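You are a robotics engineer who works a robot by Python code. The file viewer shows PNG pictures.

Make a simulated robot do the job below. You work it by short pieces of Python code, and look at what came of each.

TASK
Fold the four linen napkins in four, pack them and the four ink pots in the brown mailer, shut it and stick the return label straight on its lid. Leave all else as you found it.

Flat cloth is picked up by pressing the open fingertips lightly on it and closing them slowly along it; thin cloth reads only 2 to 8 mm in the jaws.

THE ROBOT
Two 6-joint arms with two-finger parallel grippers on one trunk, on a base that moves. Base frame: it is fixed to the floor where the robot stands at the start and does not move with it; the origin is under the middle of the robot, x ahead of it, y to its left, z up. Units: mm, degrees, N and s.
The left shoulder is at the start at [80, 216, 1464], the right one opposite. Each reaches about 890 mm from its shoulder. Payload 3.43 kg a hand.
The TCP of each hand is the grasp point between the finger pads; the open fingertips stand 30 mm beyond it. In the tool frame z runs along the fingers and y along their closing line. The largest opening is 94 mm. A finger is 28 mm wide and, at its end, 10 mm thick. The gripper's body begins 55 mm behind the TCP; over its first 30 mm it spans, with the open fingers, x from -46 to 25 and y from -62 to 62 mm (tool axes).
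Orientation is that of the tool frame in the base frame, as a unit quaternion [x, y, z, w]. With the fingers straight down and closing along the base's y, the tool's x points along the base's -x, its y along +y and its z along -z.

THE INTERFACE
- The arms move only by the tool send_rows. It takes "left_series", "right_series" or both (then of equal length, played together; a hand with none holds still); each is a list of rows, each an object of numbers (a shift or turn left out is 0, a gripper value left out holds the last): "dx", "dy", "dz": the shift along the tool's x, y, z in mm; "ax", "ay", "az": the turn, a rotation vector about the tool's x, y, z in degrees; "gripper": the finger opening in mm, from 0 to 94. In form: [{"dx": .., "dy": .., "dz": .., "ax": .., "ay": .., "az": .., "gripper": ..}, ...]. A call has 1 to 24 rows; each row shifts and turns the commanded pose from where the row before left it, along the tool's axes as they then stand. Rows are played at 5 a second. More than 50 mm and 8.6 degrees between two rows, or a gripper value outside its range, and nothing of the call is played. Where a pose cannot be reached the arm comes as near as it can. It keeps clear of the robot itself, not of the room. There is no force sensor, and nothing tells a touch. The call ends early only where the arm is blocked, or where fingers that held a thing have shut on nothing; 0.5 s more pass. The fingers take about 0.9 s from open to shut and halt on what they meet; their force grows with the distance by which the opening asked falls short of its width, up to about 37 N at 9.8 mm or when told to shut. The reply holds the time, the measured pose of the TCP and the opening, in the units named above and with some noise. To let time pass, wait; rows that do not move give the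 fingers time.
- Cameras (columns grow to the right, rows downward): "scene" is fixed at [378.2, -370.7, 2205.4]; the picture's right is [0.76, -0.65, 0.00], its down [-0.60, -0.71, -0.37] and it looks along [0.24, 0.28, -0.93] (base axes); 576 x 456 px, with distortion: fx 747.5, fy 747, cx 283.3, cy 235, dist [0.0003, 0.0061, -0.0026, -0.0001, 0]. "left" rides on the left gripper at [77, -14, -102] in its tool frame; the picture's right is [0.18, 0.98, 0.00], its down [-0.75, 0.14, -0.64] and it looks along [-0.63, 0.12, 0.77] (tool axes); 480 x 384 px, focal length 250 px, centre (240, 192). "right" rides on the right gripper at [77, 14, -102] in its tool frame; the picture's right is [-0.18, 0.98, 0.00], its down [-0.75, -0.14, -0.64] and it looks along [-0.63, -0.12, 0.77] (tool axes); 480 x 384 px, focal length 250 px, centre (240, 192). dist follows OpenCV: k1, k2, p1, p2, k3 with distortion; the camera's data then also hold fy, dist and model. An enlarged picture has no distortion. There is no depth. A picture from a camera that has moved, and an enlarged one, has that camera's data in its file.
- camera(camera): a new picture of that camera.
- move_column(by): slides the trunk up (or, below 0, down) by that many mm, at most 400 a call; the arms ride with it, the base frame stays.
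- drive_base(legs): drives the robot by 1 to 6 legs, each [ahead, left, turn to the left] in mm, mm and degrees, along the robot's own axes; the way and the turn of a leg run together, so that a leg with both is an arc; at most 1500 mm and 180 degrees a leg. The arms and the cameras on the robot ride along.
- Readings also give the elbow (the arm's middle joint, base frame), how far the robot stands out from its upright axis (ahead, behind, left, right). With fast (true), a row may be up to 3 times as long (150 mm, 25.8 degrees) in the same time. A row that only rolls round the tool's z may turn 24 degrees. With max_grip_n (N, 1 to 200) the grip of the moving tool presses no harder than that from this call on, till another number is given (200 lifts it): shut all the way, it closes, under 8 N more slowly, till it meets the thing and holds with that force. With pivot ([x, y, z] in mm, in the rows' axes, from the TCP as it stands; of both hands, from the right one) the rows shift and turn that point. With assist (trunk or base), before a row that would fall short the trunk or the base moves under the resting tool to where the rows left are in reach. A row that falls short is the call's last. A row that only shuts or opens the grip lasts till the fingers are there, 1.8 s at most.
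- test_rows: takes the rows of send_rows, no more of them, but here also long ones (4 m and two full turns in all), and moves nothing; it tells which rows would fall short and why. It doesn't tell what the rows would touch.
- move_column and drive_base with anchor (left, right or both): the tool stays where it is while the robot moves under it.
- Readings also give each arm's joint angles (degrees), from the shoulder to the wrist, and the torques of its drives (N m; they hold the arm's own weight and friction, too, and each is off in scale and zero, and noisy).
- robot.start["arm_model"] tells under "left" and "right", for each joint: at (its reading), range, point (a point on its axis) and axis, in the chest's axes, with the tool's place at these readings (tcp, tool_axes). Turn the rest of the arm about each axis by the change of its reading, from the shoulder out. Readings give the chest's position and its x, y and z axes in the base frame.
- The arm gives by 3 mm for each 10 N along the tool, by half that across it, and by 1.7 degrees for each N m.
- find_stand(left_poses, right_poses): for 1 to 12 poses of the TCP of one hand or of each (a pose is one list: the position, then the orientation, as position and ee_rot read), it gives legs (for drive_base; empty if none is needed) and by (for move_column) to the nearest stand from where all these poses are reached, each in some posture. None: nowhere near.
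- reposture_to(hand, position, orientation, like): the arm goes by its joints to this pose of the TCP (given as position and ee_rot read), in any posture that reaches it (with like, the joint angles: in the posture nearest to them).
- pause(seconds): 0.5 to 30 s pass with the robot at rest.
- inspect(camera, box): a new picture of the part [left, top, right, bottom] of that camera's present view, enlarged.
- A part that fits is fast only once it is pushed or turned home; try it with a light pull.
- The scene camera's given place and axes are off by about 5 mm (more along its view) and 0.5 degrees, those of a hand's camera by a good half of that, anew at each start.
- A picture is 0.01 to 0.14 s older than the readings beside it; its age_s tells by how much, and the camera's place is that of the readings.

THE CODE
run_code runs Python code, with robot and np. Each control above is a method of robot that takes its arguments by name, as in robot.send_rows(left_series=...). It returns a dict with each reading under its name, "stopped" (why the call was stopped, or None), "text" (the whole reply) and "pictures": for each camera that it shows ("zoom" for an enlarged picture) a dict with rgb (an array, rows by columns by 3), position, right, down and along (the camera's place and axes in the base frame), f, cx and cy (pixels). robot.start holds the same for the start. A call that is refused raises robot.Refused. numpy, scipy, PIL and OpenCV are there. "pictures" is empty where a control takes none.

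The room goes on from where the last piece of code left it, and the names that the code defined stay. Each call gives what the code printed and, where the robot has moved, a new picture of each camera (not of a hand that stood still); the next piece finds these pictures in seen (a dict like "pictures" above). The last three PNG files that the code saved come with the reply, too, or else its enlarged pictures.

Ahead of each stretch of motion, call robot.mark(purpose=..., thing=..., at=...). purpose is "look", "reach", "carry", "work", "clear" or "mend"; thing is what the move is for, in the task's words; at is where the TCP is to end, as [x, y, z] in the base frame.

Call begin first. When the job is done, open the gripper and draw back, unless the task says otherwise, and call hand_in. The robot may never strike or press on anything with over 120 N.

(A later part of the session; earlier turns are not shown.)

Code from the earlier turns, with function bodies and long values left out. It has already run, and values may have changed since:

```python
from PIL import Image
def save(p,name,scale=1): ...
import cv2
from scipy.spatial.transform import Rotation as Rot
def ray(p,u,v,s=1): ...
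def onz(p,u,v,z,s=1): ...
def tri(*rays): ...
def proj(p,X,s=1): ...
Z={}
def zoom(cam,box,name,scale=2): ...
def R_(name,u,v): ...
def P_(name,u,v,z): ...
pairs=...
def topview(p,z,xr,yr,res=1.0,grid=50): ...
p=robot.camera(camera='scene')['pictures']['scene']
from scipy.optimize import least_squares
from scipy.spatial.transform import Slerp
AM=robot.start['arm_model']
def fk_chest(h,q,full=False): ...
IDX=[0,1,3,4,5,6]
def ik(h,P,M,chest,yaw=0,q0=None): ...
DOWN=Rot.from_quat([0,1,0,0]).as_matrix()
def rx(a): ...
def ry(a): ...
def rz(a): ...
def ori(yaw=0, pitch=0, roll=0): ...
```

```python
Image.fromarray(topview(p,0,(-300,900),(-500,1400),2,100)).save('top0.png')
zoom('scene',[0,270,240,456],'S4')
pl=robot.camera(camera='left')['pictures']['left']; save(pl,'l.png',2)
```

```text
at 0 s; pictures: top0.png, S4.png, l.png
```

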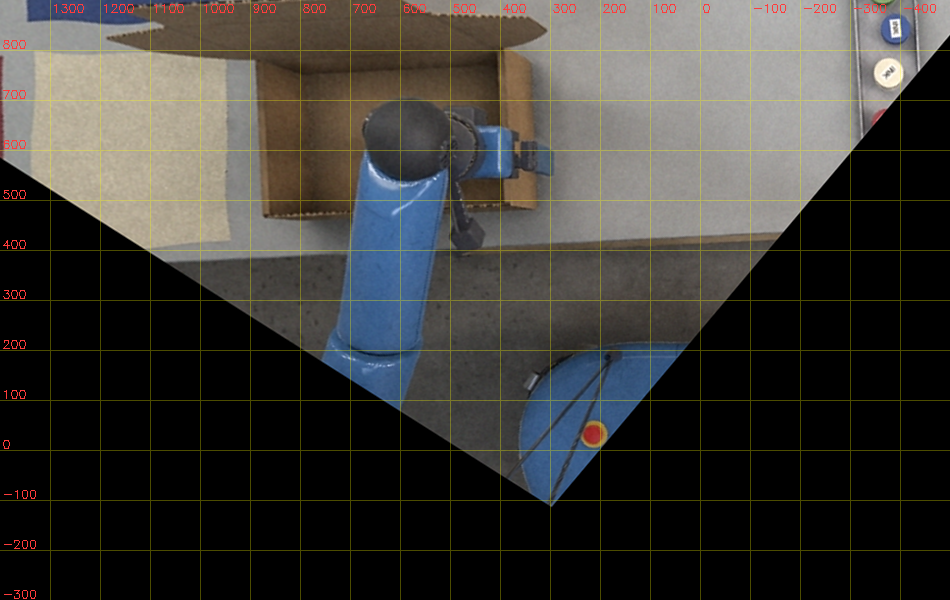

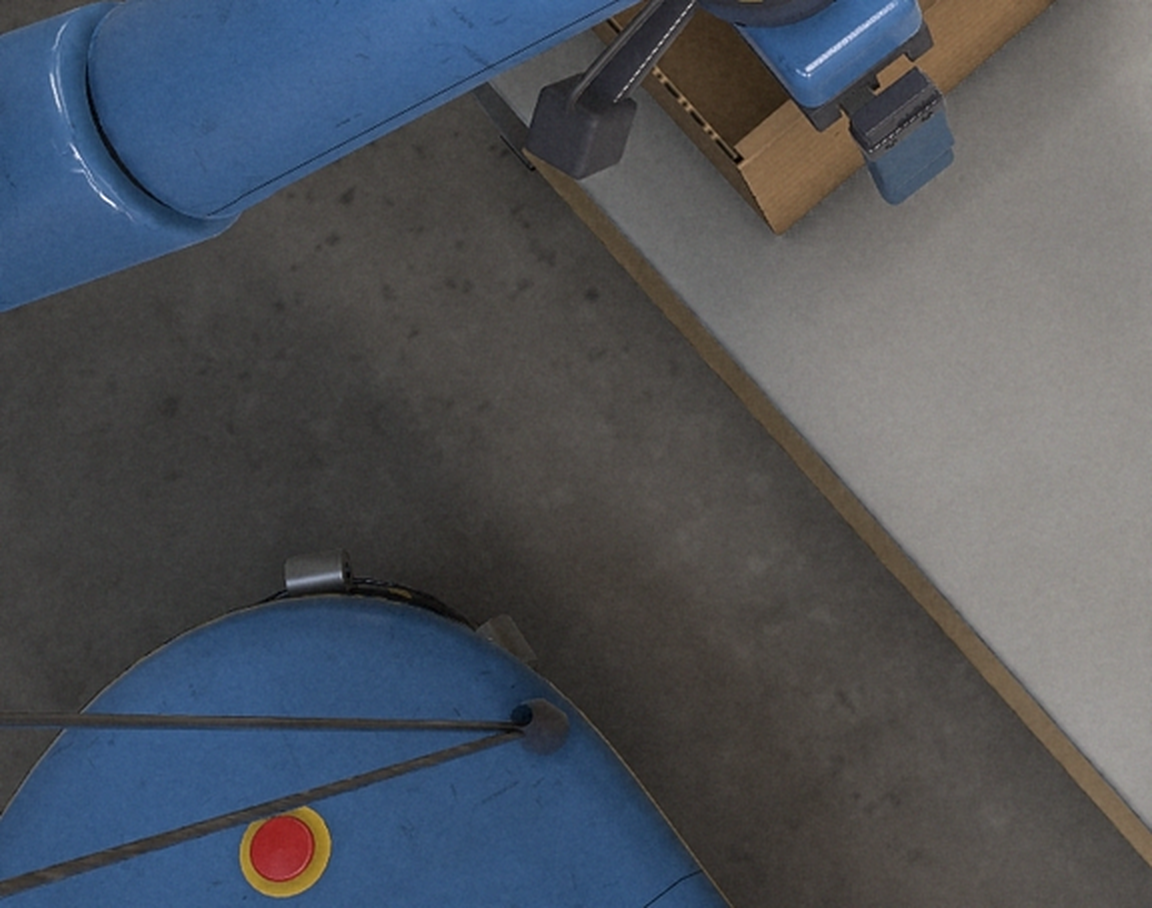

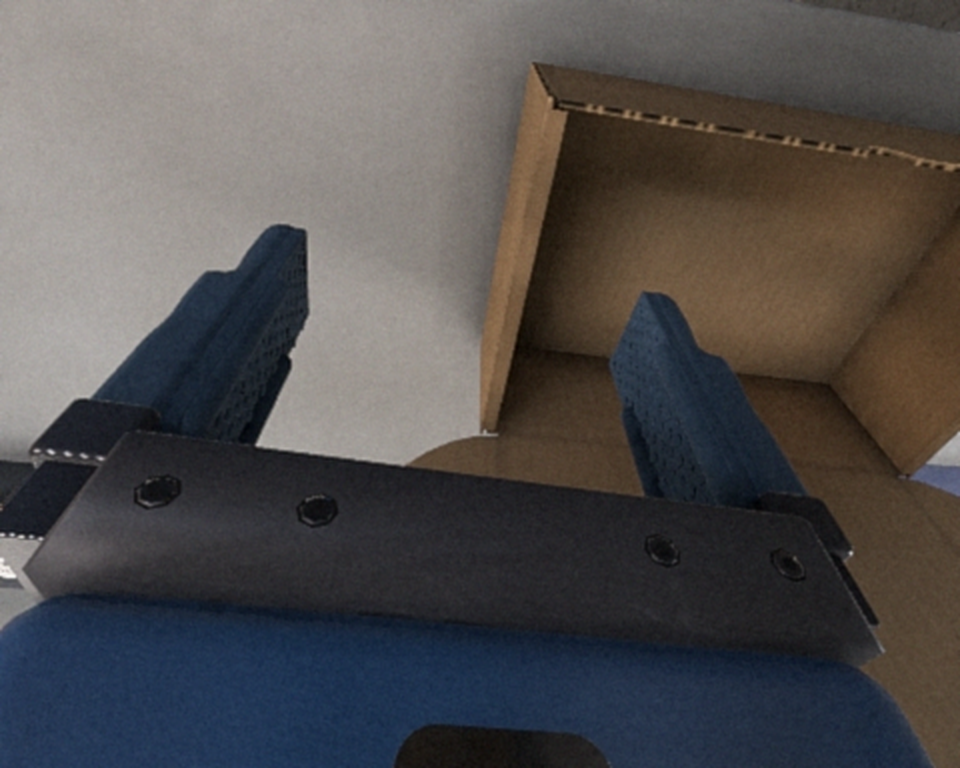

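```python
ST=dict(robot.start); CMD={}; GR={'left':94.0,'right':94.0}
def upd(r):
    for k,v in r.items():
        if k not in('pictures','text'): ST[k]=v
    return r
def meas(h): return np.array(ST[h+'_position'],float),Rot.from_quat(ST[h+'_ee_rot']).as_matrix()
def sync(hs=('left','right')):
    for h in hs: CMD[h]=meas(h)
def show():
    for h in('left','right'):
        P,M=meas(h); e=Rot.from_matrix(CMD[h][1].T@M).as_rotvec(degrees=True)
        print(h,P,'err',P-CMD[h][0],'rot',e,'gap',ST[h+'_finger_gap'],'q',np.array(ST[h+'_joint angles']),'tq',ST[h+'_joint torques'])
    print('t',ST['time'],'base',ST['robot x, y, heading'],'chest',ST['chest position'],'stopped',ST['stopped'])
robot.mark(purpose='reach',thing='linen napkins',at=[537,795,1024])
r=upd(robot.drive_base(legs=[[40,740,0]])); print(r['text']); sync()
```

```text
time: 4.1
left_position: [540.5, 786.0, 1024.0]
left_ee_rot: [0.006, 1.0, -0.001, -0.001]
left_finger_gap: 94.0
left_joint angles: [-21.1, 17.2, 0.0, 97.9, 0.0, -115.1, 21.1]
left_joint torques: [-1.47, 15.01, -0.13, 5.31, 0.14, -0.02, -0.05]
left_elbow: [258.0, 897.0, 1129.0]
right_position: [395.0, 359.2, 985.5]
right_ee_rot: [0.005, 1.0, -0.002, 0.001]
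right_finger_gap: 94.0
right_joint angles: [29.8, -4.2, 0.0, 117.3, -0.1, -113.0, -29.9]
right_joint torques: [-0.07, 6.59, -0.74, 5.76, -0.01, 0.09, -0.07]
right_elbow: [130.0, 514.0, 1100.0]
trunk travel left (down, up): [-795.0, 45.0]
robot x, y, heading: [40.7, 734.2, -0.6]
stands out: [550.0, 330.0, 340.0, 430.0]
chest position: [44.4, 737.4, 1463.8]
chest axes: [[0.9999, -0.012, -0.0005], [0.012, 0.9999, -0.0013], [0.0005, 0.0013, 1.0]]
at 4 s; pictures: scene, right, left
```

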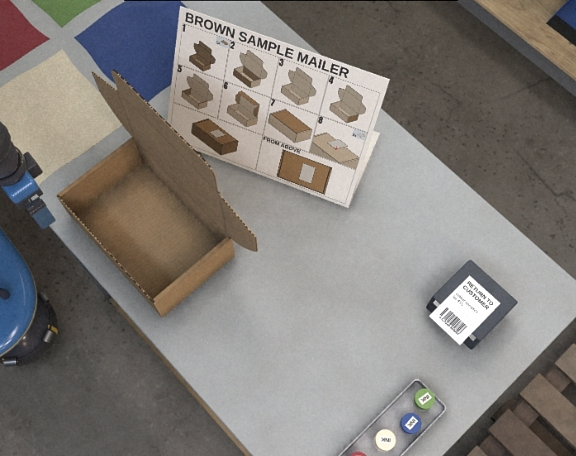

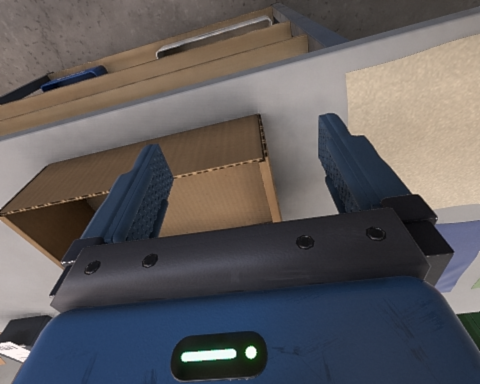

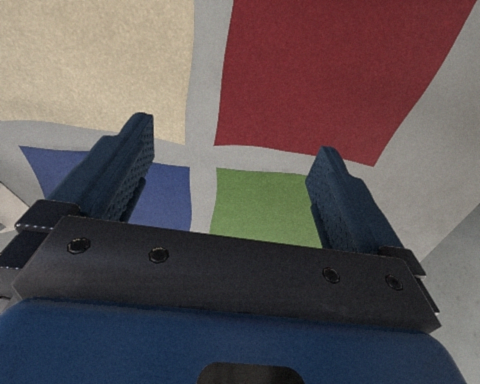

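```python
HP={}
def zoom(cam,box,name,scale=2):
    r=robot.inspect(camera=cam,box=[int(b) for b in box]); z=r['pictures']['zoom']; save(z,name+'.png',scale); z['s']=scale; z['cam']=cam; Z[name]=z; return z
for k in Z: Z[k]['cam']={'L':'left','R':'right','S':'scene'}[k[0]]
zoom('left',[0,40,240,232],'L1'); zoom('left',[170,40,410,232],'L2'); zoom('right',[220,20,480,228],'R1')
```

```text
at 4 s; pictures: L1.png, L2.png, R1.png
```

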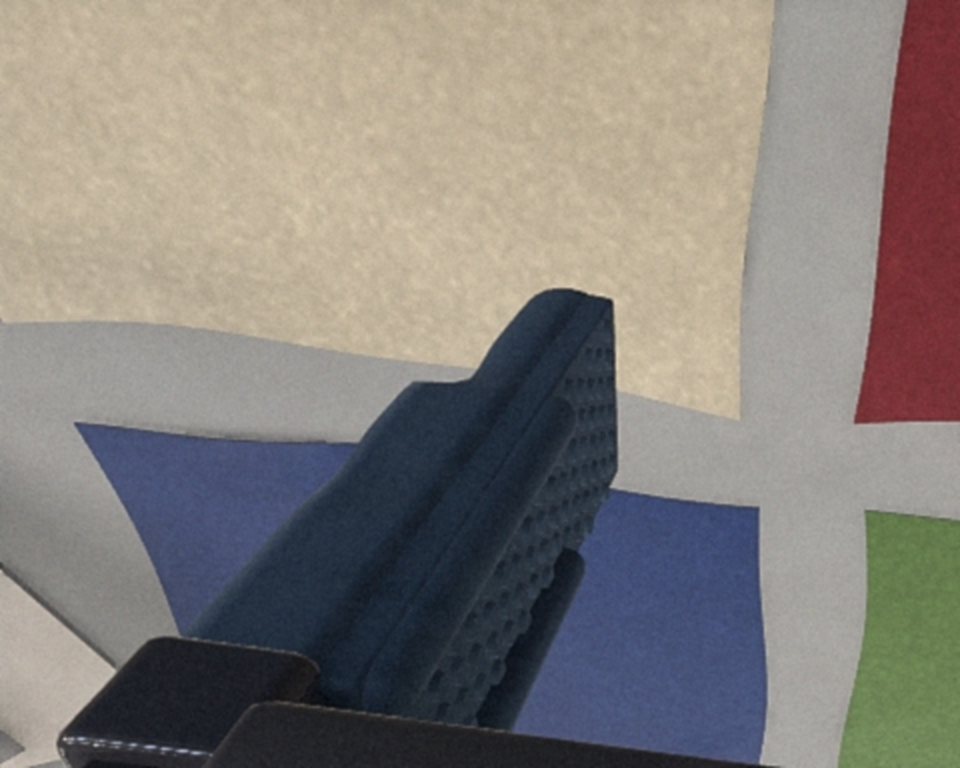

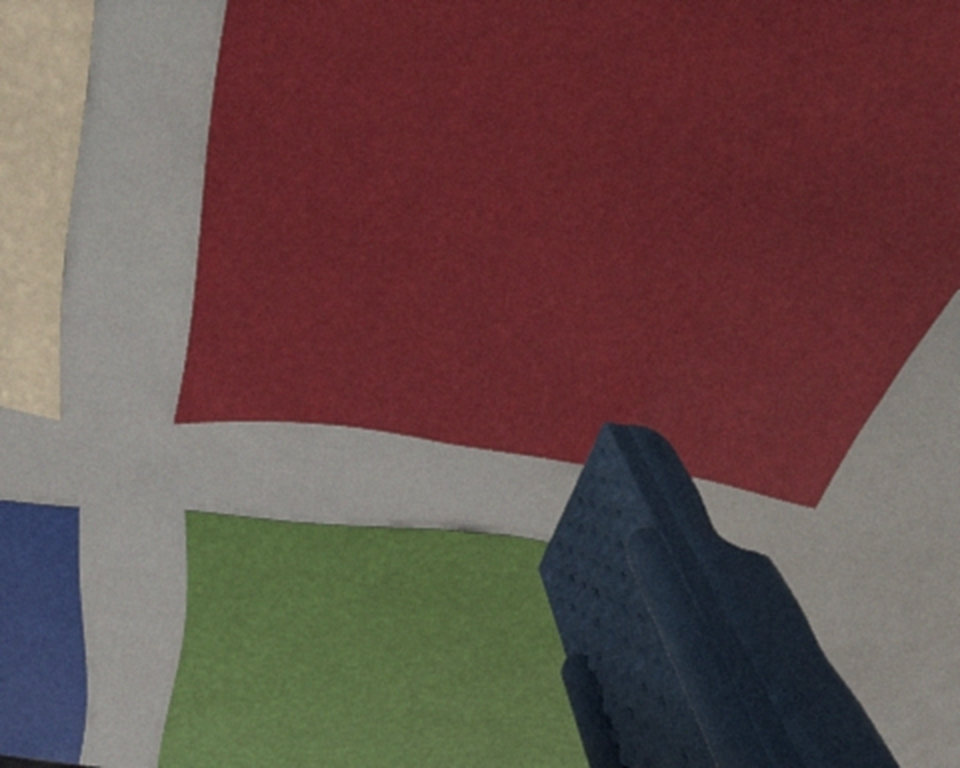

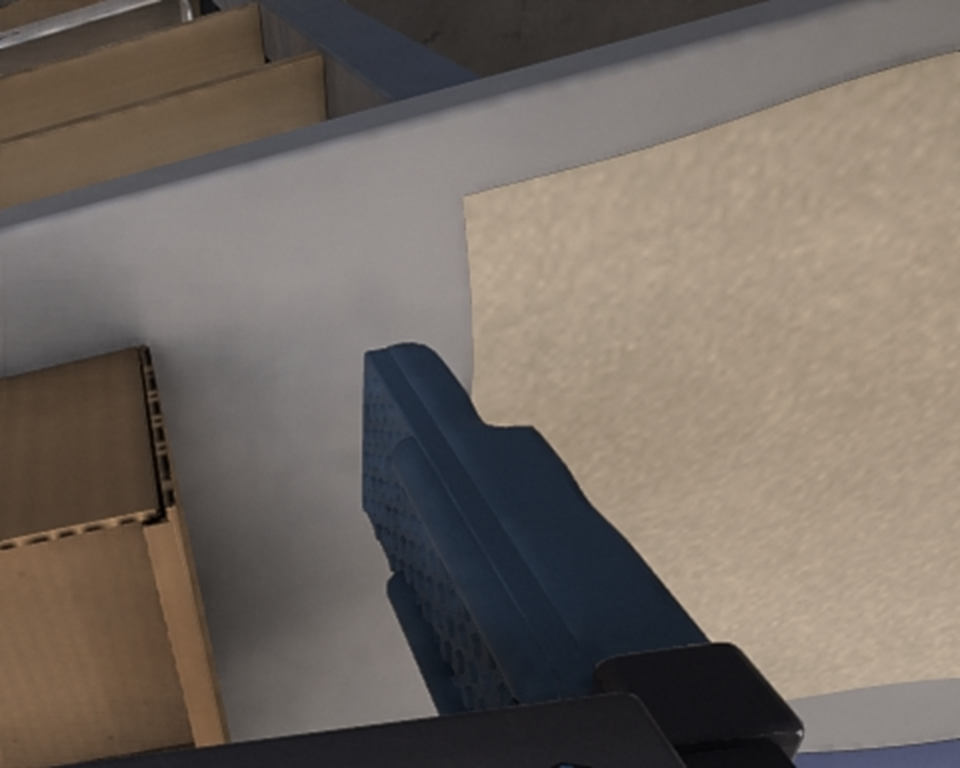

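```python
zoom('right',[0,90,290,300],'R2'); zoom('scene',[0,120,180,320],'S5'); zoom('scene',[110,200,260,320],'S6')
```

```text
at 4 s; pictures: R2.png, S5.png, S6.png
```

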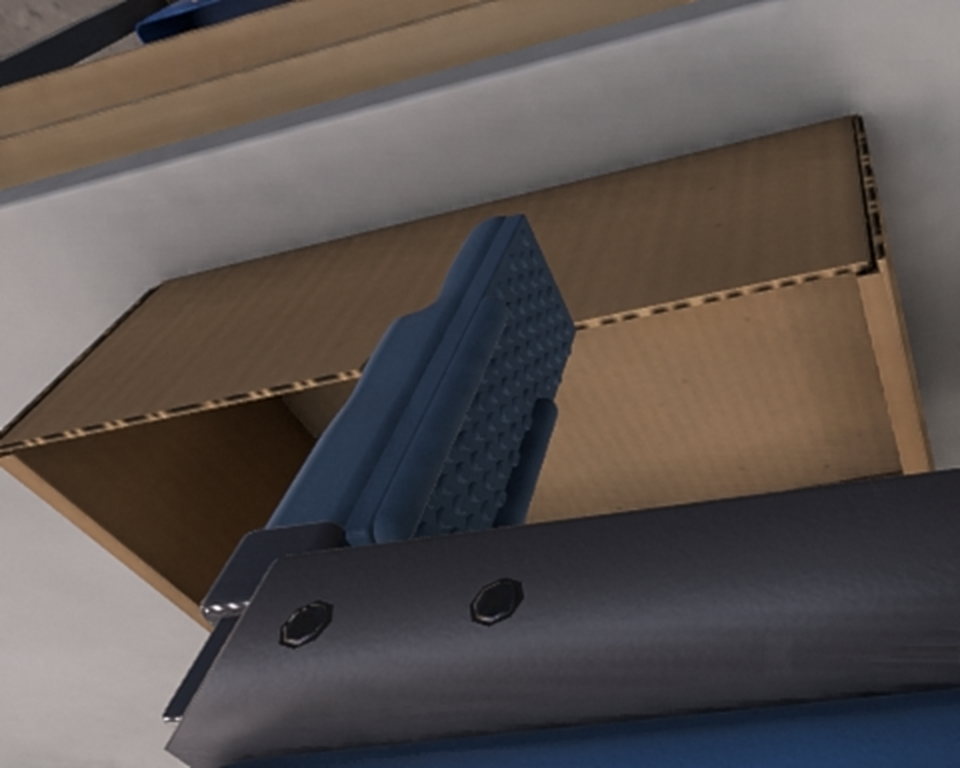

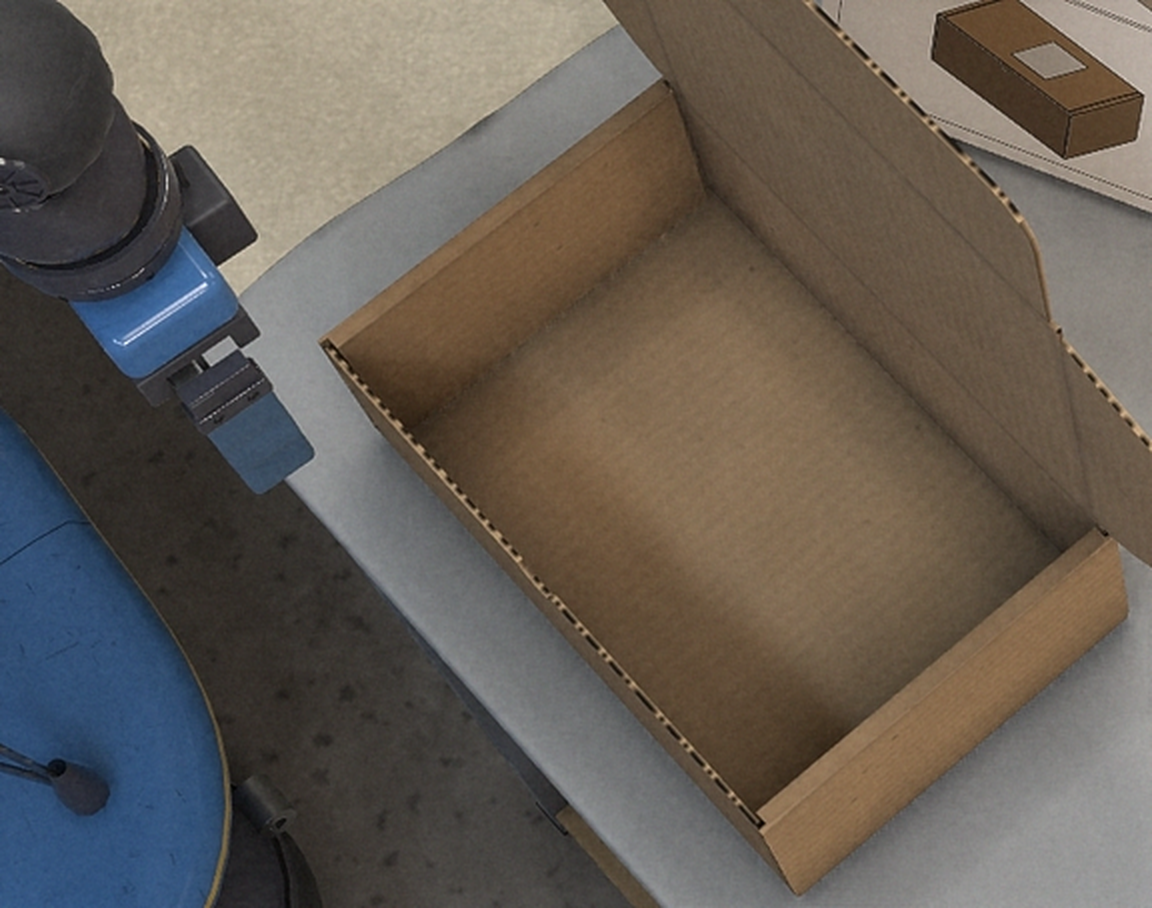

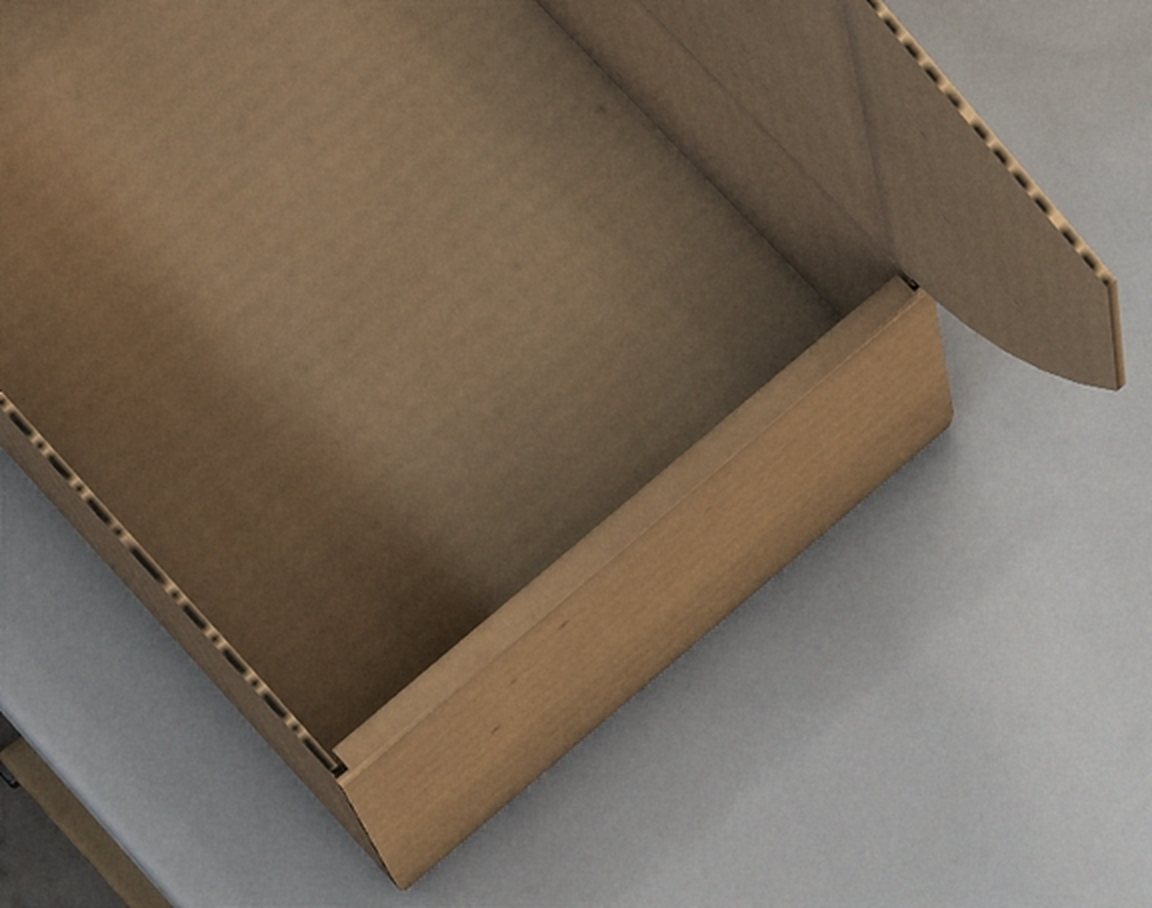

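```python
COR={c:np.zeros(6) for c in('scene','left','right')}
def corr(p,c=None,cam=None):
    c=COR[cam or p['cam']] if c is None else c
    B=np.stack([p['right'],p['down'],p['along']],1).astype(float)
    U,_,Vt=np.linalg.svd(B);B=U@Vt
    B2=B@Rot.from_rotvec(c[3:],degrees=True).as_matrix()
    q=dict(p);q['position']=np.array(p['position'])+B@c[:3];q['right'],q['down'],q['along']=B2.T
    return q
def R_(name,u,v): return ray(corr(Z[name]),u,v,Z[name]['s'])
def P_(name,u,v,z): return onz(corr(Z[name]),u,v,z,Z[name]['s'])
def J_(name,X): return proj(corr(Z[name]),X,Z[name]['s'])
OBS={ # name: (height over table or None, [(pic,u,v)])
'FRb':(0,[('L0',304,66),('S6',403,890),('R2',162,280)]),
'FRt_in':(None,[('L0',357,139),('S6',334,750),('R2',15,454)]),
'BRt_in':(None,[('L0',247,632),('S6',897,277)]),
'BLfl':(3,[('L0',762,558),('S5',707,188)]),
'BLt_in':(None,[('L0',876,698),('S1',571,728)]),
'FLb':(0,[('R1',148,346)]),
'FLt_in':(None,[('R1',143,527),('S5',337,351)]),
'crNR':(1,[('R1',464,196),('S3',240,856)]),
'crFL':(1,[('L1',740,420),('S3',387,145)]),
'rdFR':(1,[('L1',855,423),('S3',325,95)]),
'blNL':(1,[('L1',759,507),('S3',445,89)]),
'grNR':(1,[('L1',865,510),('S3',385,40)]),
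}
FING=[('L1',612,300,1,-1),('L1',618,470,-1,-1),('L2',607,423,1,1),('L2',539,568,-1,1),('R1',364,352,1,1),('R1',363,508,-1,1),('R2',524,214,1,-1),('R2',577,327,-1,-1)]
FP={'left':meas('left'),'right':meas('right')}
EXTRA=[] # (pic,u,v,X) known points
def bundle(zt0=822,ztsig=50,verbose=True):
    names=list(OBS);X0=[]
    for n in names:
        h,o=OBS[n]
        X0.append(tri(*[R_(*a) for a in o])[0] if h is None else P_(*o[0],zt0+h))
    cams=['scene','left','right']
    def f(x,det=False):
        C={c:x[6*i:6*i+6] for i,c in enumerate(cams)};zt,w=x[18:20];X=x[20:].reshape(-1,3);res=[];D={}
        cache={}
        def pc(n):
            if n not in cache: cache[n]=corr(Z[n],C[Z[n]['cam']])
            return cache[n]
        def rr(n,u,v,P):
            p=pc(n);d=np.linalg.norm(P-p['position']);e=(proj(p,P,p['s'])[0]-[u,v])/(p['f']*p['s'])*d
            return e
        for n,P in zip(names,X):
            h,o=OBS[n];D[n]=[]
            for a in o: e=rr(*a,P);res+=list(e/0.8);D[n].append(np.round(np.linalg.norm(e),1))
            if h is not None: res.append((P[2]-zt-h)/0.7)
        D['f']=[]
        for n,u,v,sx,sy in FING:
            P,M=FP[Z[n]['cam']];e=rr(n,u,v,P+M@np.array([sx*w,sy*47,30]));res+=list(e/0.7);D['f'].append(np.round(np.linalg.norm(e),1))
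        for n,u,v,P in EXTRA: res+=list(rr(n,u,v,np.array(P))/1.0)
        res+=list(C['scene']/[5,5,9,.5,.5,.5])+list(C['left']/[3,3,4,.3,.3,.3])+list(C['right']/[3,3,4,.3,.3,.3])+[(zt-zt0)/ztsig,(w-13)/3]
        return D if det else np.array(res)
    x0=np.r_[np.concatenate([COR[c] for c in cams]),zt0,13,np.ravel(X0)]
    s=least_squares(f,x0,loss='soft_l1',f_scale=2.5);cov=np.linalg.pinv(s.jac.T@s.jac)
    for i,c in enumerate(cams): COR[c]=s.x[6*i:6*i+6].copy()
    D=f(s.x,True);PT=dict(zip(names,s.x[20:].reshape(-1,3)))
    if verbose:
        for c in cams: print(c,[round(float(a),2) for a in COR[c]])
        print('zt',s.x[18],np.sqrt(cov[18,18]),'w',s.x[19],[float(a) for a in D['f']])
        for n in names: print(n,PT[n],[float(a) for a in D[n]])
    return PT,s.x[18]
PT,ZT=bundle()
```

```text
scene [1.94, -1.66, -8.25, 0.44, 0.15, -0.28]
left [1.29, -0.56, 5.12, 0.03, 0.2, -0.36]
right [-0.43, 0.77, -1.25, -0.06, 0.17, 0.14]
zt 798.2109146733278 1.4177163470249543 w 13.442677343360126 [0.2, 0.2, 0.4, 0.2, 0.2, 0.8, 0.2, 1.0]
FRb [456.   78.5 798.3] [0.4, 0.3, 0.5]
FRt_in [459.   85.9 897. ] [0.8, 0.2, 0.7]
BRt_in [640.1  94.9 898.9] [0.1, 0.1]
BLfl [627.5 379.9 801.3] [0.4, 0.6]
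BLt_in [626.2 375.4 900.4] [0.1, 0.2]
FLb [442.  374.6 798.2] [0.0]
FLt_in [443.4 366.3 898.9] [0.6, 0.6]
crNR [414.8 472.  799.2] [0.3, 0.3]
crFL [657.7 727.8 799.3] [0.1, 0.1]
rdFR [651.5 768.7 799.1] [0.2, 0.2]
blNL [694.7 736.5 799.2] [0.1, 0.1]
grNR [688.9 776.7 799. ] [0.3, 0.2]
at 4 s; pictures: none, as the robot has not moved
```

```python
def cam(c):
    p=robot.camera(camera=c)['pictures'][c];p['cam']=c;p['s']=1;return p
def tv(p,z=None,xr=(350,1000),yr=(350,1150),res=1.0,grid=50): return topview(corr(p),ZT+1 if z is None else z,xr,yr,res,grid)
ps,pl,pr=cam('scene'),cam('left'),cam('right')
Image.fromarray(tv(ps,res=0.8)).save('a.png');Image.fromarray(tv(pl,res=0.8)).save('b.png');Image.fromarray(tv(pr,res=0.8)).save('c.png')
print(P_('L1',75,422,799),P_('L2',816,508,799))
```

```text
[702.1 489.6 799. ] [ 644.  1016.7  799. ]
at 4 s; pictures: a.png, b.png, c.png
```

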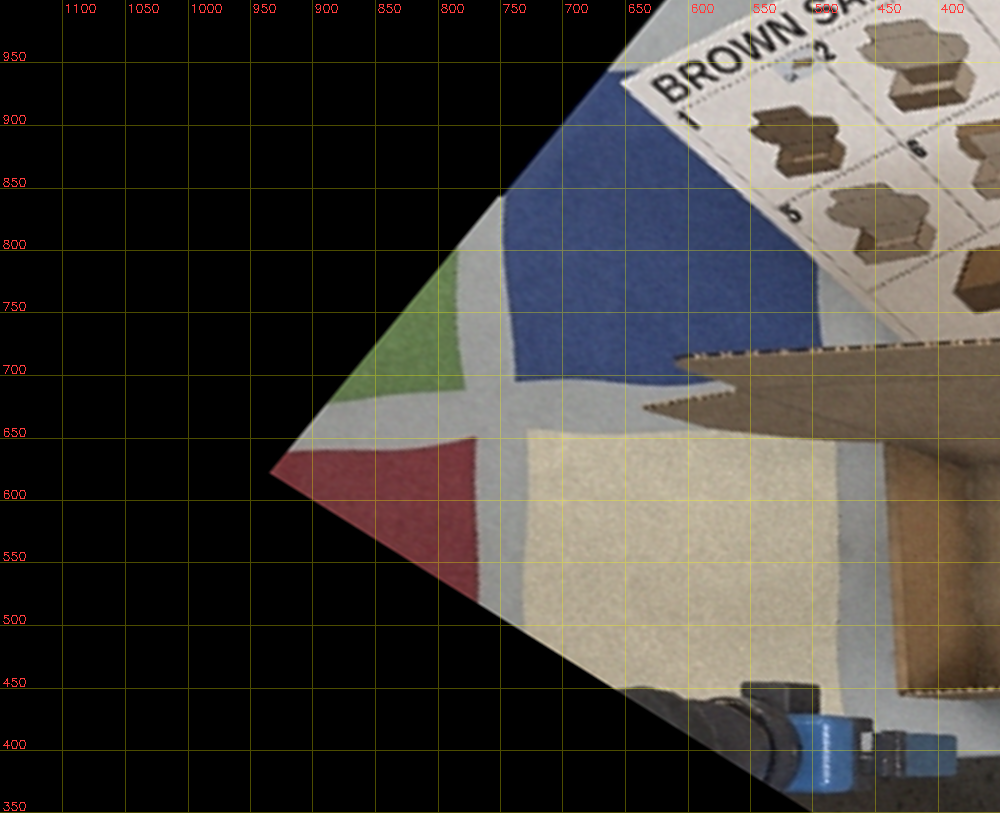

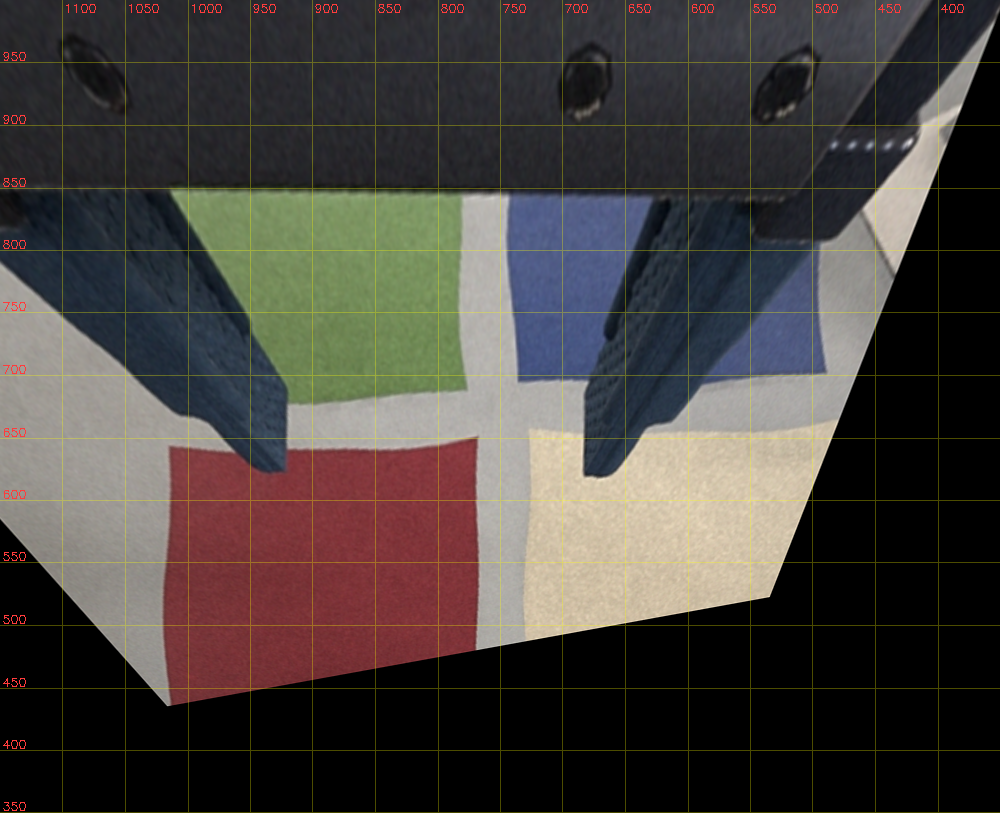

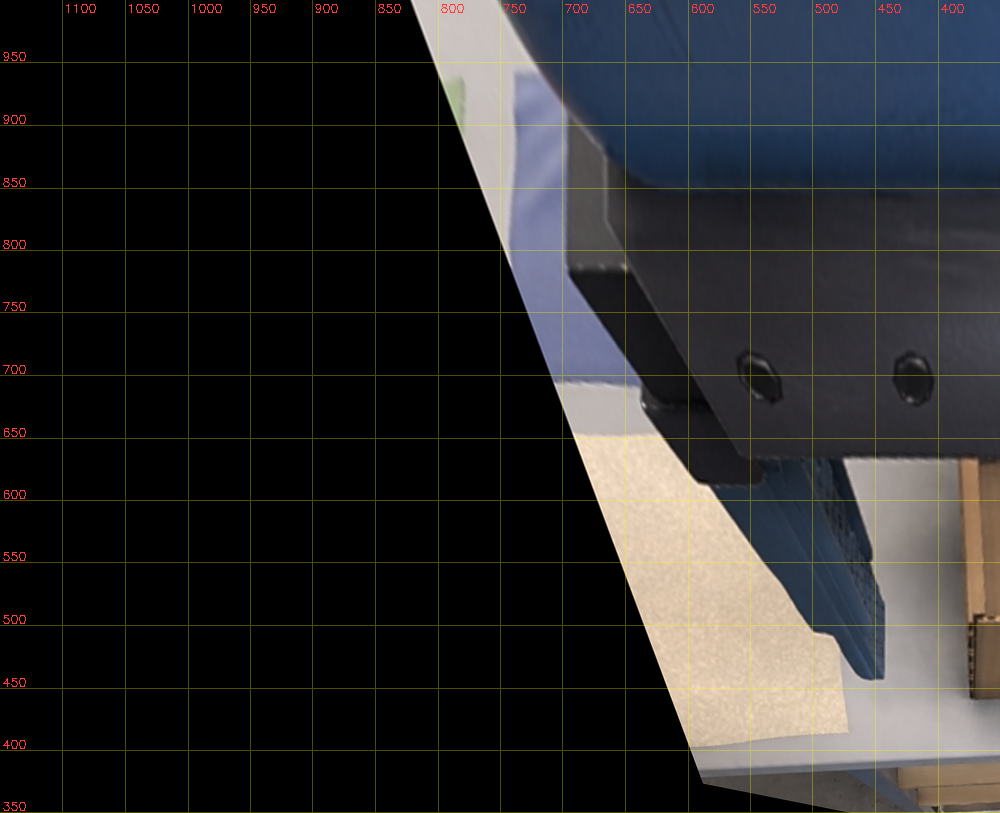

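```python
from scipy.interpolate import PchipInterpolator
def O(spin=0,pitch=0,roll=0,head=0): return rz(head)@ry(-pitch)@rx(roll)@rz(spin)@DOWN
def curve(h,wps,start=None,g0=None):
    # wps: (rows, pos, R or None, grip or None); smooth curve from the commanded pose
    P0,M0=start or CMD[h]; ts=[0];Ps=[np.array(P0,float)];Ms=[M0];gs=[GR[h] if g0 is None else g0]
    for n,p,M,g in wps:
        ts.append(ts[-1]+n);Ps.append(Ps[-1] if p is None else np.array(p,float));Ms.append(Ms[-1] if M is None else M);gs.append(gs[-1] if g is None else g)
    qs=[Rot.from_matrix(M).as_quat() for M in Ms]
    for i in range(1,len(qs)):
        if qs[i]@qs[i-1]<0: qs[i]=-qs[i]
    t=np.arange(1,ts[-1]+1)
    P=PchipInterpolator(ts,np.array(Ps))(t);M=Slerp(ts,Rot.from_quat(qs))(t).as_matrix();g=np.interp(t,ts,gs)
    return [(P[i],M[i],float(g[i])) for i in range(len(t))]
def torows(h,poses,start=None,g0=None):
    P,M=start or CMD[h];rows=[];gl=GR[h] if g0 is None else g0
    for p,m,g in poses:
        d=M.T@(p-P);a=Rot.from_matrix(M.T@m).as_rotvec(degrees=True)
        row=dict(zip(('dx','dy','dz','ax','ay','az'),[round(float(v),3) for v in np.r_[d,a]]))
        if abs(g-gl)>1e-6: row['gripper']=round(g,1);gl=g
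        rows.append(row);P,M=p,m
    return rows
def chk(h,poses,chest=None,yaw=None,q=None,every=1,pr=True):
    chest=ST['chest position'] if chest is None else chest;yaw=ST['robot x, y, heading'][2] if yaw is None else yaw
    q=ST[h+'_joint angles'] if q is None else q;Q=[];E=[]
    for p,m,g in poses[every-1::every]:
        q,e=ik(h,p,m,chest,yaw,q);Q.append(q);E.append(e)
    Q=np.array(Q)
    if pr: print(h,'ik err max %.1f at %d'%(max(E),int(np.argmax(E))),'min',Q.min(0)[IDX],'max',Q.max(0)[IDX],'end',Q[-1][IDX])
    return Q,np.array(E)
LOG=[]
def play(L=None,R=None,test=False,quiet=False,**kw):
    S={h:v for h,v in(('left',L),('right',R)) if v}
    n=max(len(v) for v in S.values())
    for h in S: S[h]=list(S[h])+[S[h][-1]]*(n-len(S[h]))
    rows={h:torows(h,S[h]) for h in S}
    for h in S:
        md=max(np.linalg.norm([w['dx'],w['dy'],w['dz']]) for w in rows[h]);ma=max(np.linalg.norm([w['ax'],w['ay'],w['az']]) for w in rows[h])
        if test: print(h,n,'rows; max step %.1f mm %.1f deg'%(md,ma));chk(h,S[h])
        elif not kw.get('fast'): assert md<=50 and ma<=8.6,(h,md,ma)
    if test:
        if n<=24: print(robot.test_rows(**{h+'_series':rows[h] for h in S})['text'])
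        return
    k=int(np.ceil(n/24));cut=np.linspace(0,n,k+1).round().astype(int)
    for a,b in zip(cut[:-1],cut[1:]):
        r=upd(robot.send_rows(**{h+'_series':rows[h][a:b] for h in S},**kw));LOG.append(r)
        for h in S: CMD[h]=(S[h][b-1][0].copy(),S[h][b-1][1].copy());GR[h]=S[h][b-1][2]
        if r['stopped']:
            print('STOPPED',r['text']);break
    if not quiet: show()
    return r
def mark(purpose,thing,at): robot.mark(purpose=purpose,thing=thing,at=[round(float(a)) for a in at])
ZP=ZT+30
L=curve('left',[(12,(530,683,ZP+22),O(-90),44)])
R=curve('right',[(6,(470,480,965),O(45),69),(6,(533,523,ZP+22),O(90),44)])
play(L,R,test=True)
```

```text
left 12 rows; max step 16.9 mm 7.4 deg
left ik err max 0.0 at 2 min [ -33.1   16.8   56.5   -0.  -112.4  -56.3] max [-22.3  23.6  95.3   0.1 -80.   14.8] end [-33.1  23.6  56.5  -0.  -80.  -56.3]
right 12 rows; max step 29.2 mm 7.6 deg
right ik err max 0.0 at 3 min [  -0.9   -4.3   76.7   -0.1 -112.8  -89.7] max [ 24.7   9.5 117.3   0.  -86.3 -32.4] end [ -0.9   9.5  76.7   0.  -86.3 -89.7]
every row is in reach
at 4 s; pictures: scene
```

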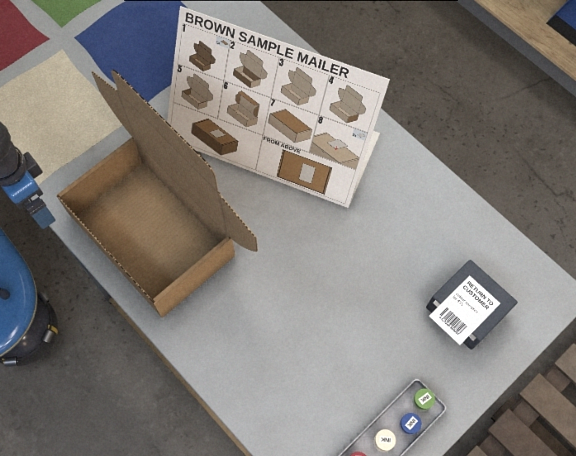

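```python
mark('reach','cream linen napkin',(532,603,ZP))
play(L,R)
zoom('left',[0,0,480,384],'L3');zoom('right',[0,0,480,384],'R3');zoom('scene',[0,20,150,200],'S7')
```

```text
left [529.9 681.8 850.5] err [-0.1 -1.2  0.3] rot [-0.1  0.2 -0. ] gap 43.9 q [-33.   23.4   0.   56.7  -0.2 -80.2 -56.3] tq [-0.8, 16.3, -0.63, 5.5, 0.11, -0.14, 0.0]
right [532.2 521.6 850.8] err [-0.8 -1.4  0.6] rot [ 0.2 -0.  -0.1] gap 44.0 q [ -1.1   9.5   0.   76.9   0.  -86.4 -89.6] tq [-0.14, 10.16, -0.69, 6.18, -0.03, 0.16, -0.04]
t 7.1 base [40.7, 733.7, -0.6] chest [43.3, 735.4, 1463.8] stopped None
at 7 s; pictures: scene, right, left, L3.png, R3.png, S7.png
```

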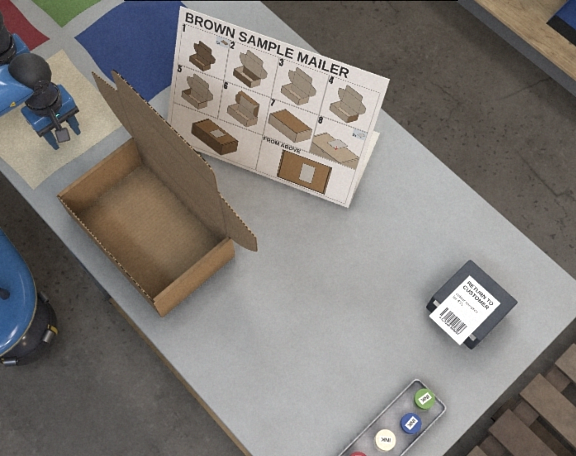

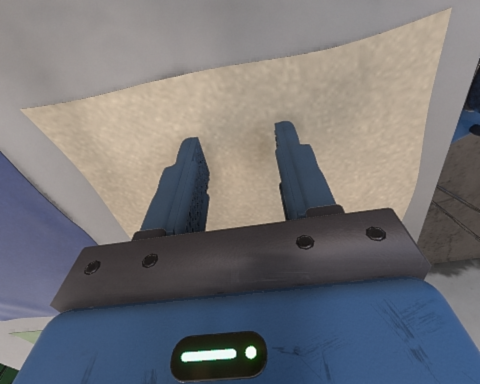

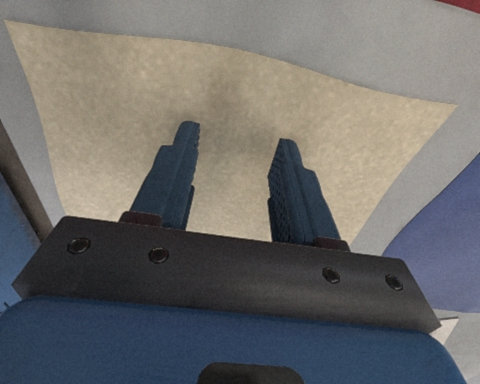

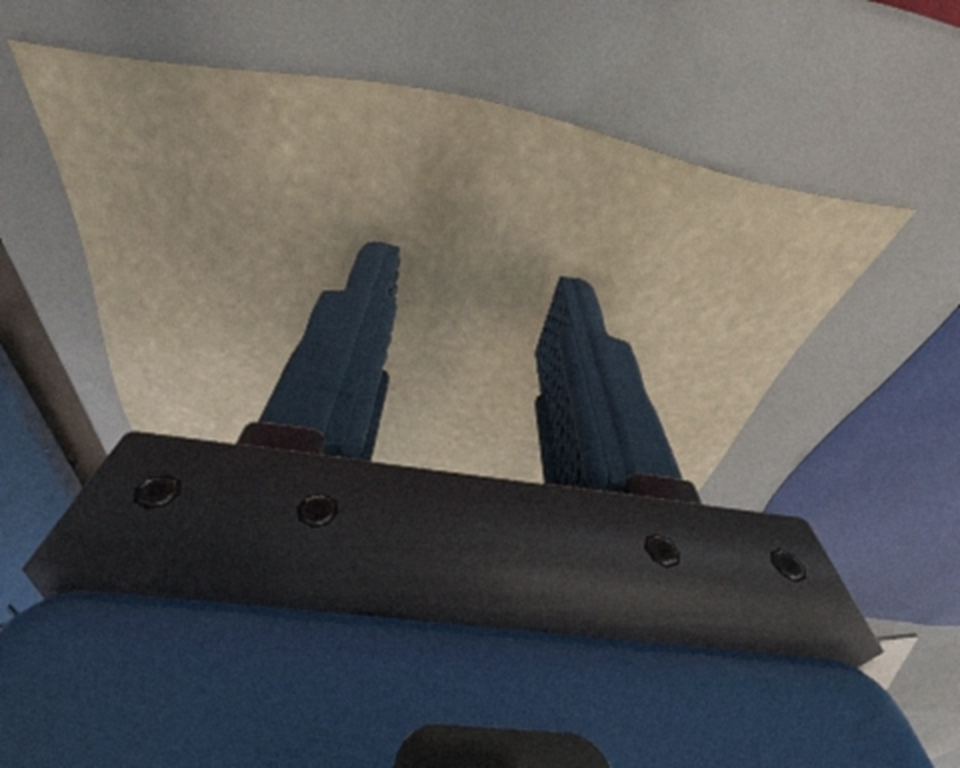

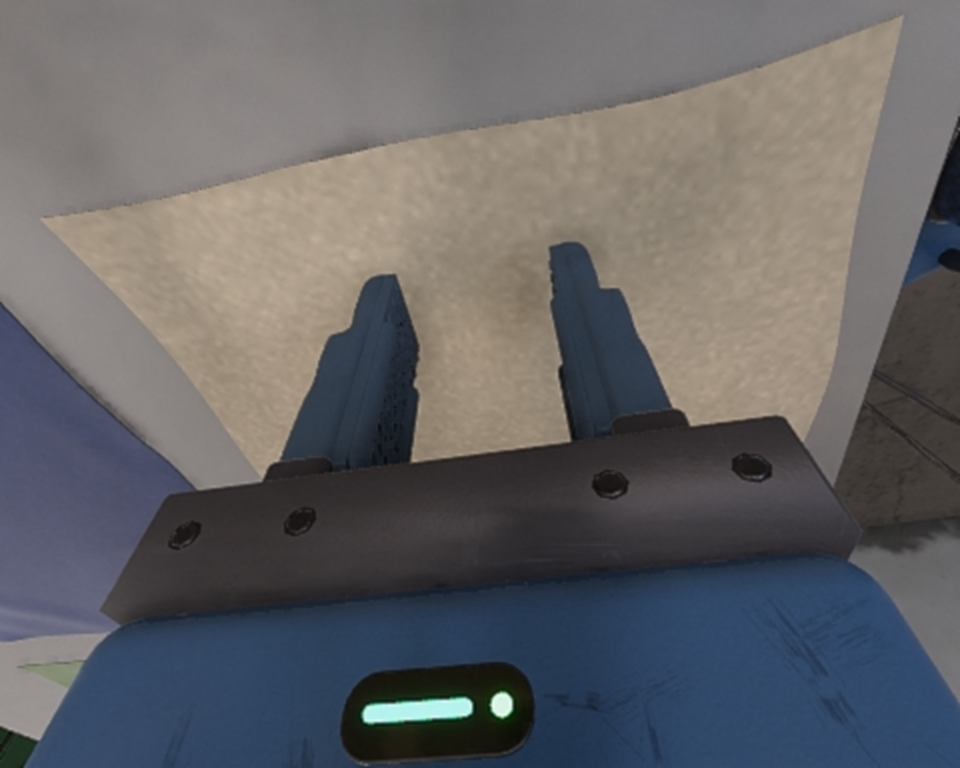

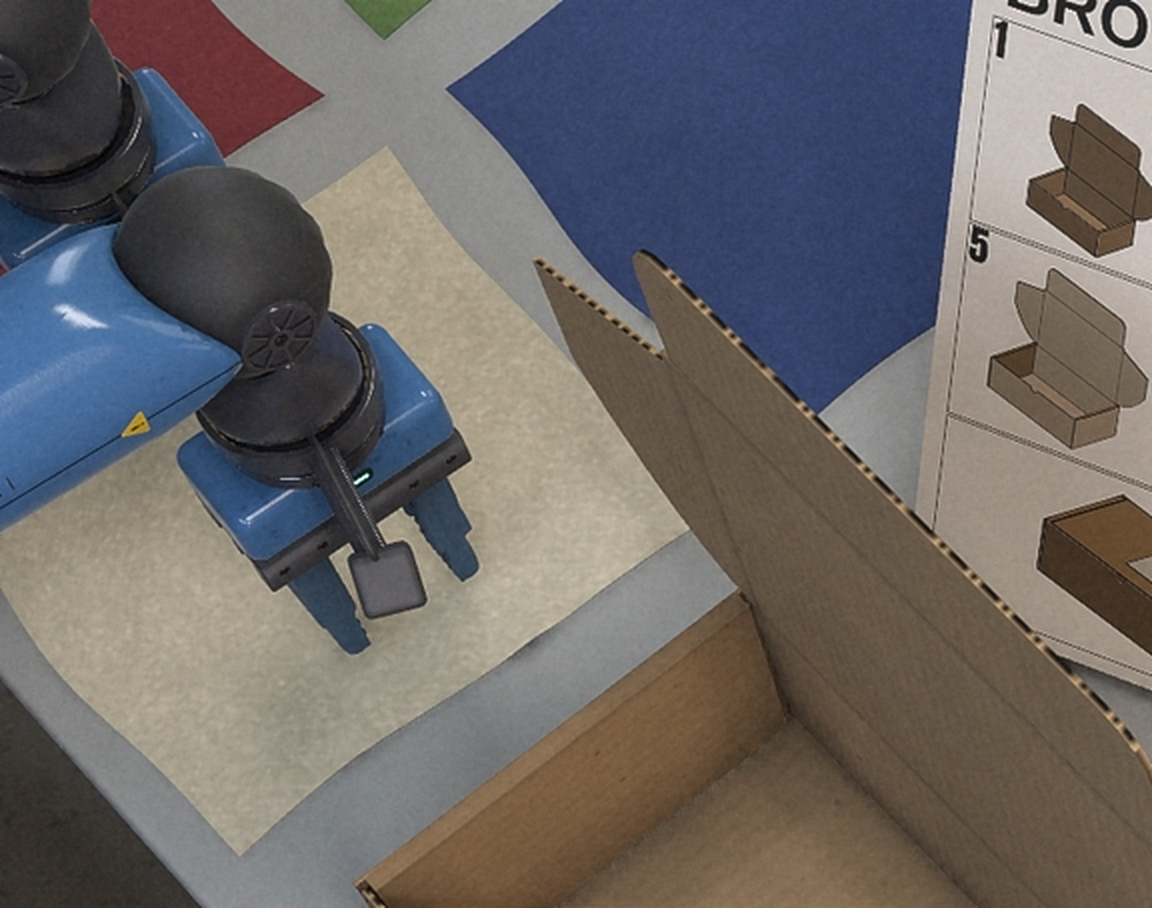

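```python
OBS['crNR'][1].append(('R3',903,15));OBS['crFL'][1].append(('L3',915,210))
OBS['crFR']=(1,[('R3',42,217)]);OBS['crNL']=(1,[('L3',8,40)])
PT,ZT=bundle(798)
print((PT['crNR']+PT['crFR'])/2,(PT['crNL']+PT['crFL'])/2)
Image.fromarray(tv(cam('left'),xr=(370,720),yr=(430,780),res=0.5)).save('a.png');Image.fromarray(tv(cam('right'),xr=(370,720),yr=(430,780),res=0.5)).save('b.png')
```

```text
scene [2.33, -3.37, -6.87, 0.34, 0.11, -0.2]
left [1.62, -0.04, 4.52, 0.22, 0.12, -0.36]
right [-0.74, 1.15, -1.75, 0.11, 0.26, 0.21]
zt 797.1146692236566 0.990401828659221 w 13.510036149420863 [0.3, 0.4, 0.7, 0.3, 0.2, 0.6, 0.4, 1.2]
FRb [455.3  78.6 797.4] [0.1, 0.5, 0.4]
FRt_in [458.5  86.1 896.6] [0.9, 0.2, 0.7]
BRt_in [639.3  94.7 899.1] [0.1, 0.1]
BLfl [627.  380.1 800.2] [0.5, 0.6]
BLt_in [625.7 375.  900.2] [0.1, 0.2]
FLb [441.8 375.1 797.1] [0.0]
FLt_in [443.2 366.5 898.5] [0.7, 0.7]
crNR [414.7 473.2 797.9] [0.3, 0.3, 0.3]
crFL [657.2 727.  798.2] [0.2, 0.6, 0.5]
rdFR [651.3 768.4 798. ] [0.2, 0.2]
blNL [694.5 736.  798.2] [0.1, 0.1]
grNR [688.8 776.3 797.9] [0.3, 0.3]
crFR [665.8 478.7 798.1] [0.0]
crNL [404.8 721.6 798.1] [0.0]
[540.2 475.9 798. ] [531.  724.3 798.2]
at 7 s; pictures: a.png, b.png
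```

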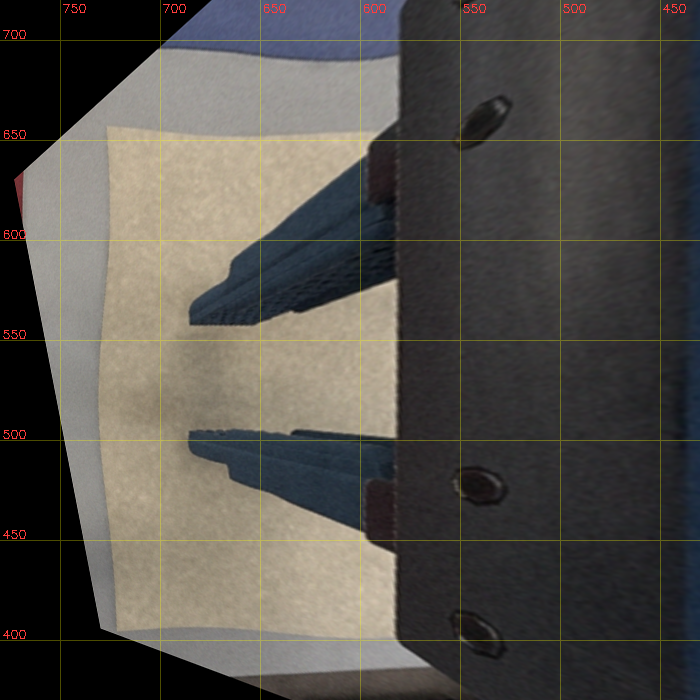

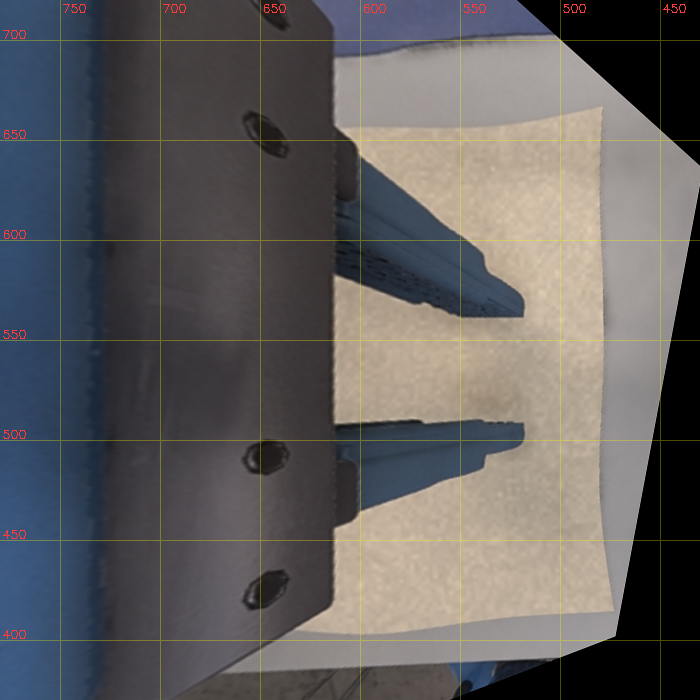

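```python
ZP=ZT+30
mark('reach','cream linen napkin',(533,603,ZP-1.5))
play(curve('left',[(3,(530.5,684,ZP+3),None,None),(2,(530.5,684,ZP-1.5),None,None)]),curve('right',[(3,(536,524,ZP+3),None,None),(2,(536,524,ZP-1.5),None,None)]))
zoom('right',[150,80,350,240],'R4');zoom('left',[150,80,350,240],'L4')
```

```text
left [531.  682.5 831. ] err [ 0.5 -1.5  5.4] rot [-0.2  0.1 -0. ] gap 43.9 q [-32.8  25.5   0.   49.6  -0.1 -75.  -56.5] tq [-1.14, 12.04, -0.02, 1.83, 0.33, 0.36, -0.02]
right [536.1 522.9 831.1] err [ 0.1 -1.1  5.5] rot [ 0.1  0.1 -0. ] gap 44.2 q [ -1.3  11.3   0.   70.7  -0.1 -82.  -89.4] tq [-0.48, 7.39, -0.66, 2.32, 0.27, 0.66, -0.08]
t 8.3 base [40.7, 733.7, -0.6] chest [41.2, 735.9, 1464.2] stopped None
at 8 s; pictures: scene, right, left, R4.png, L4.png
```

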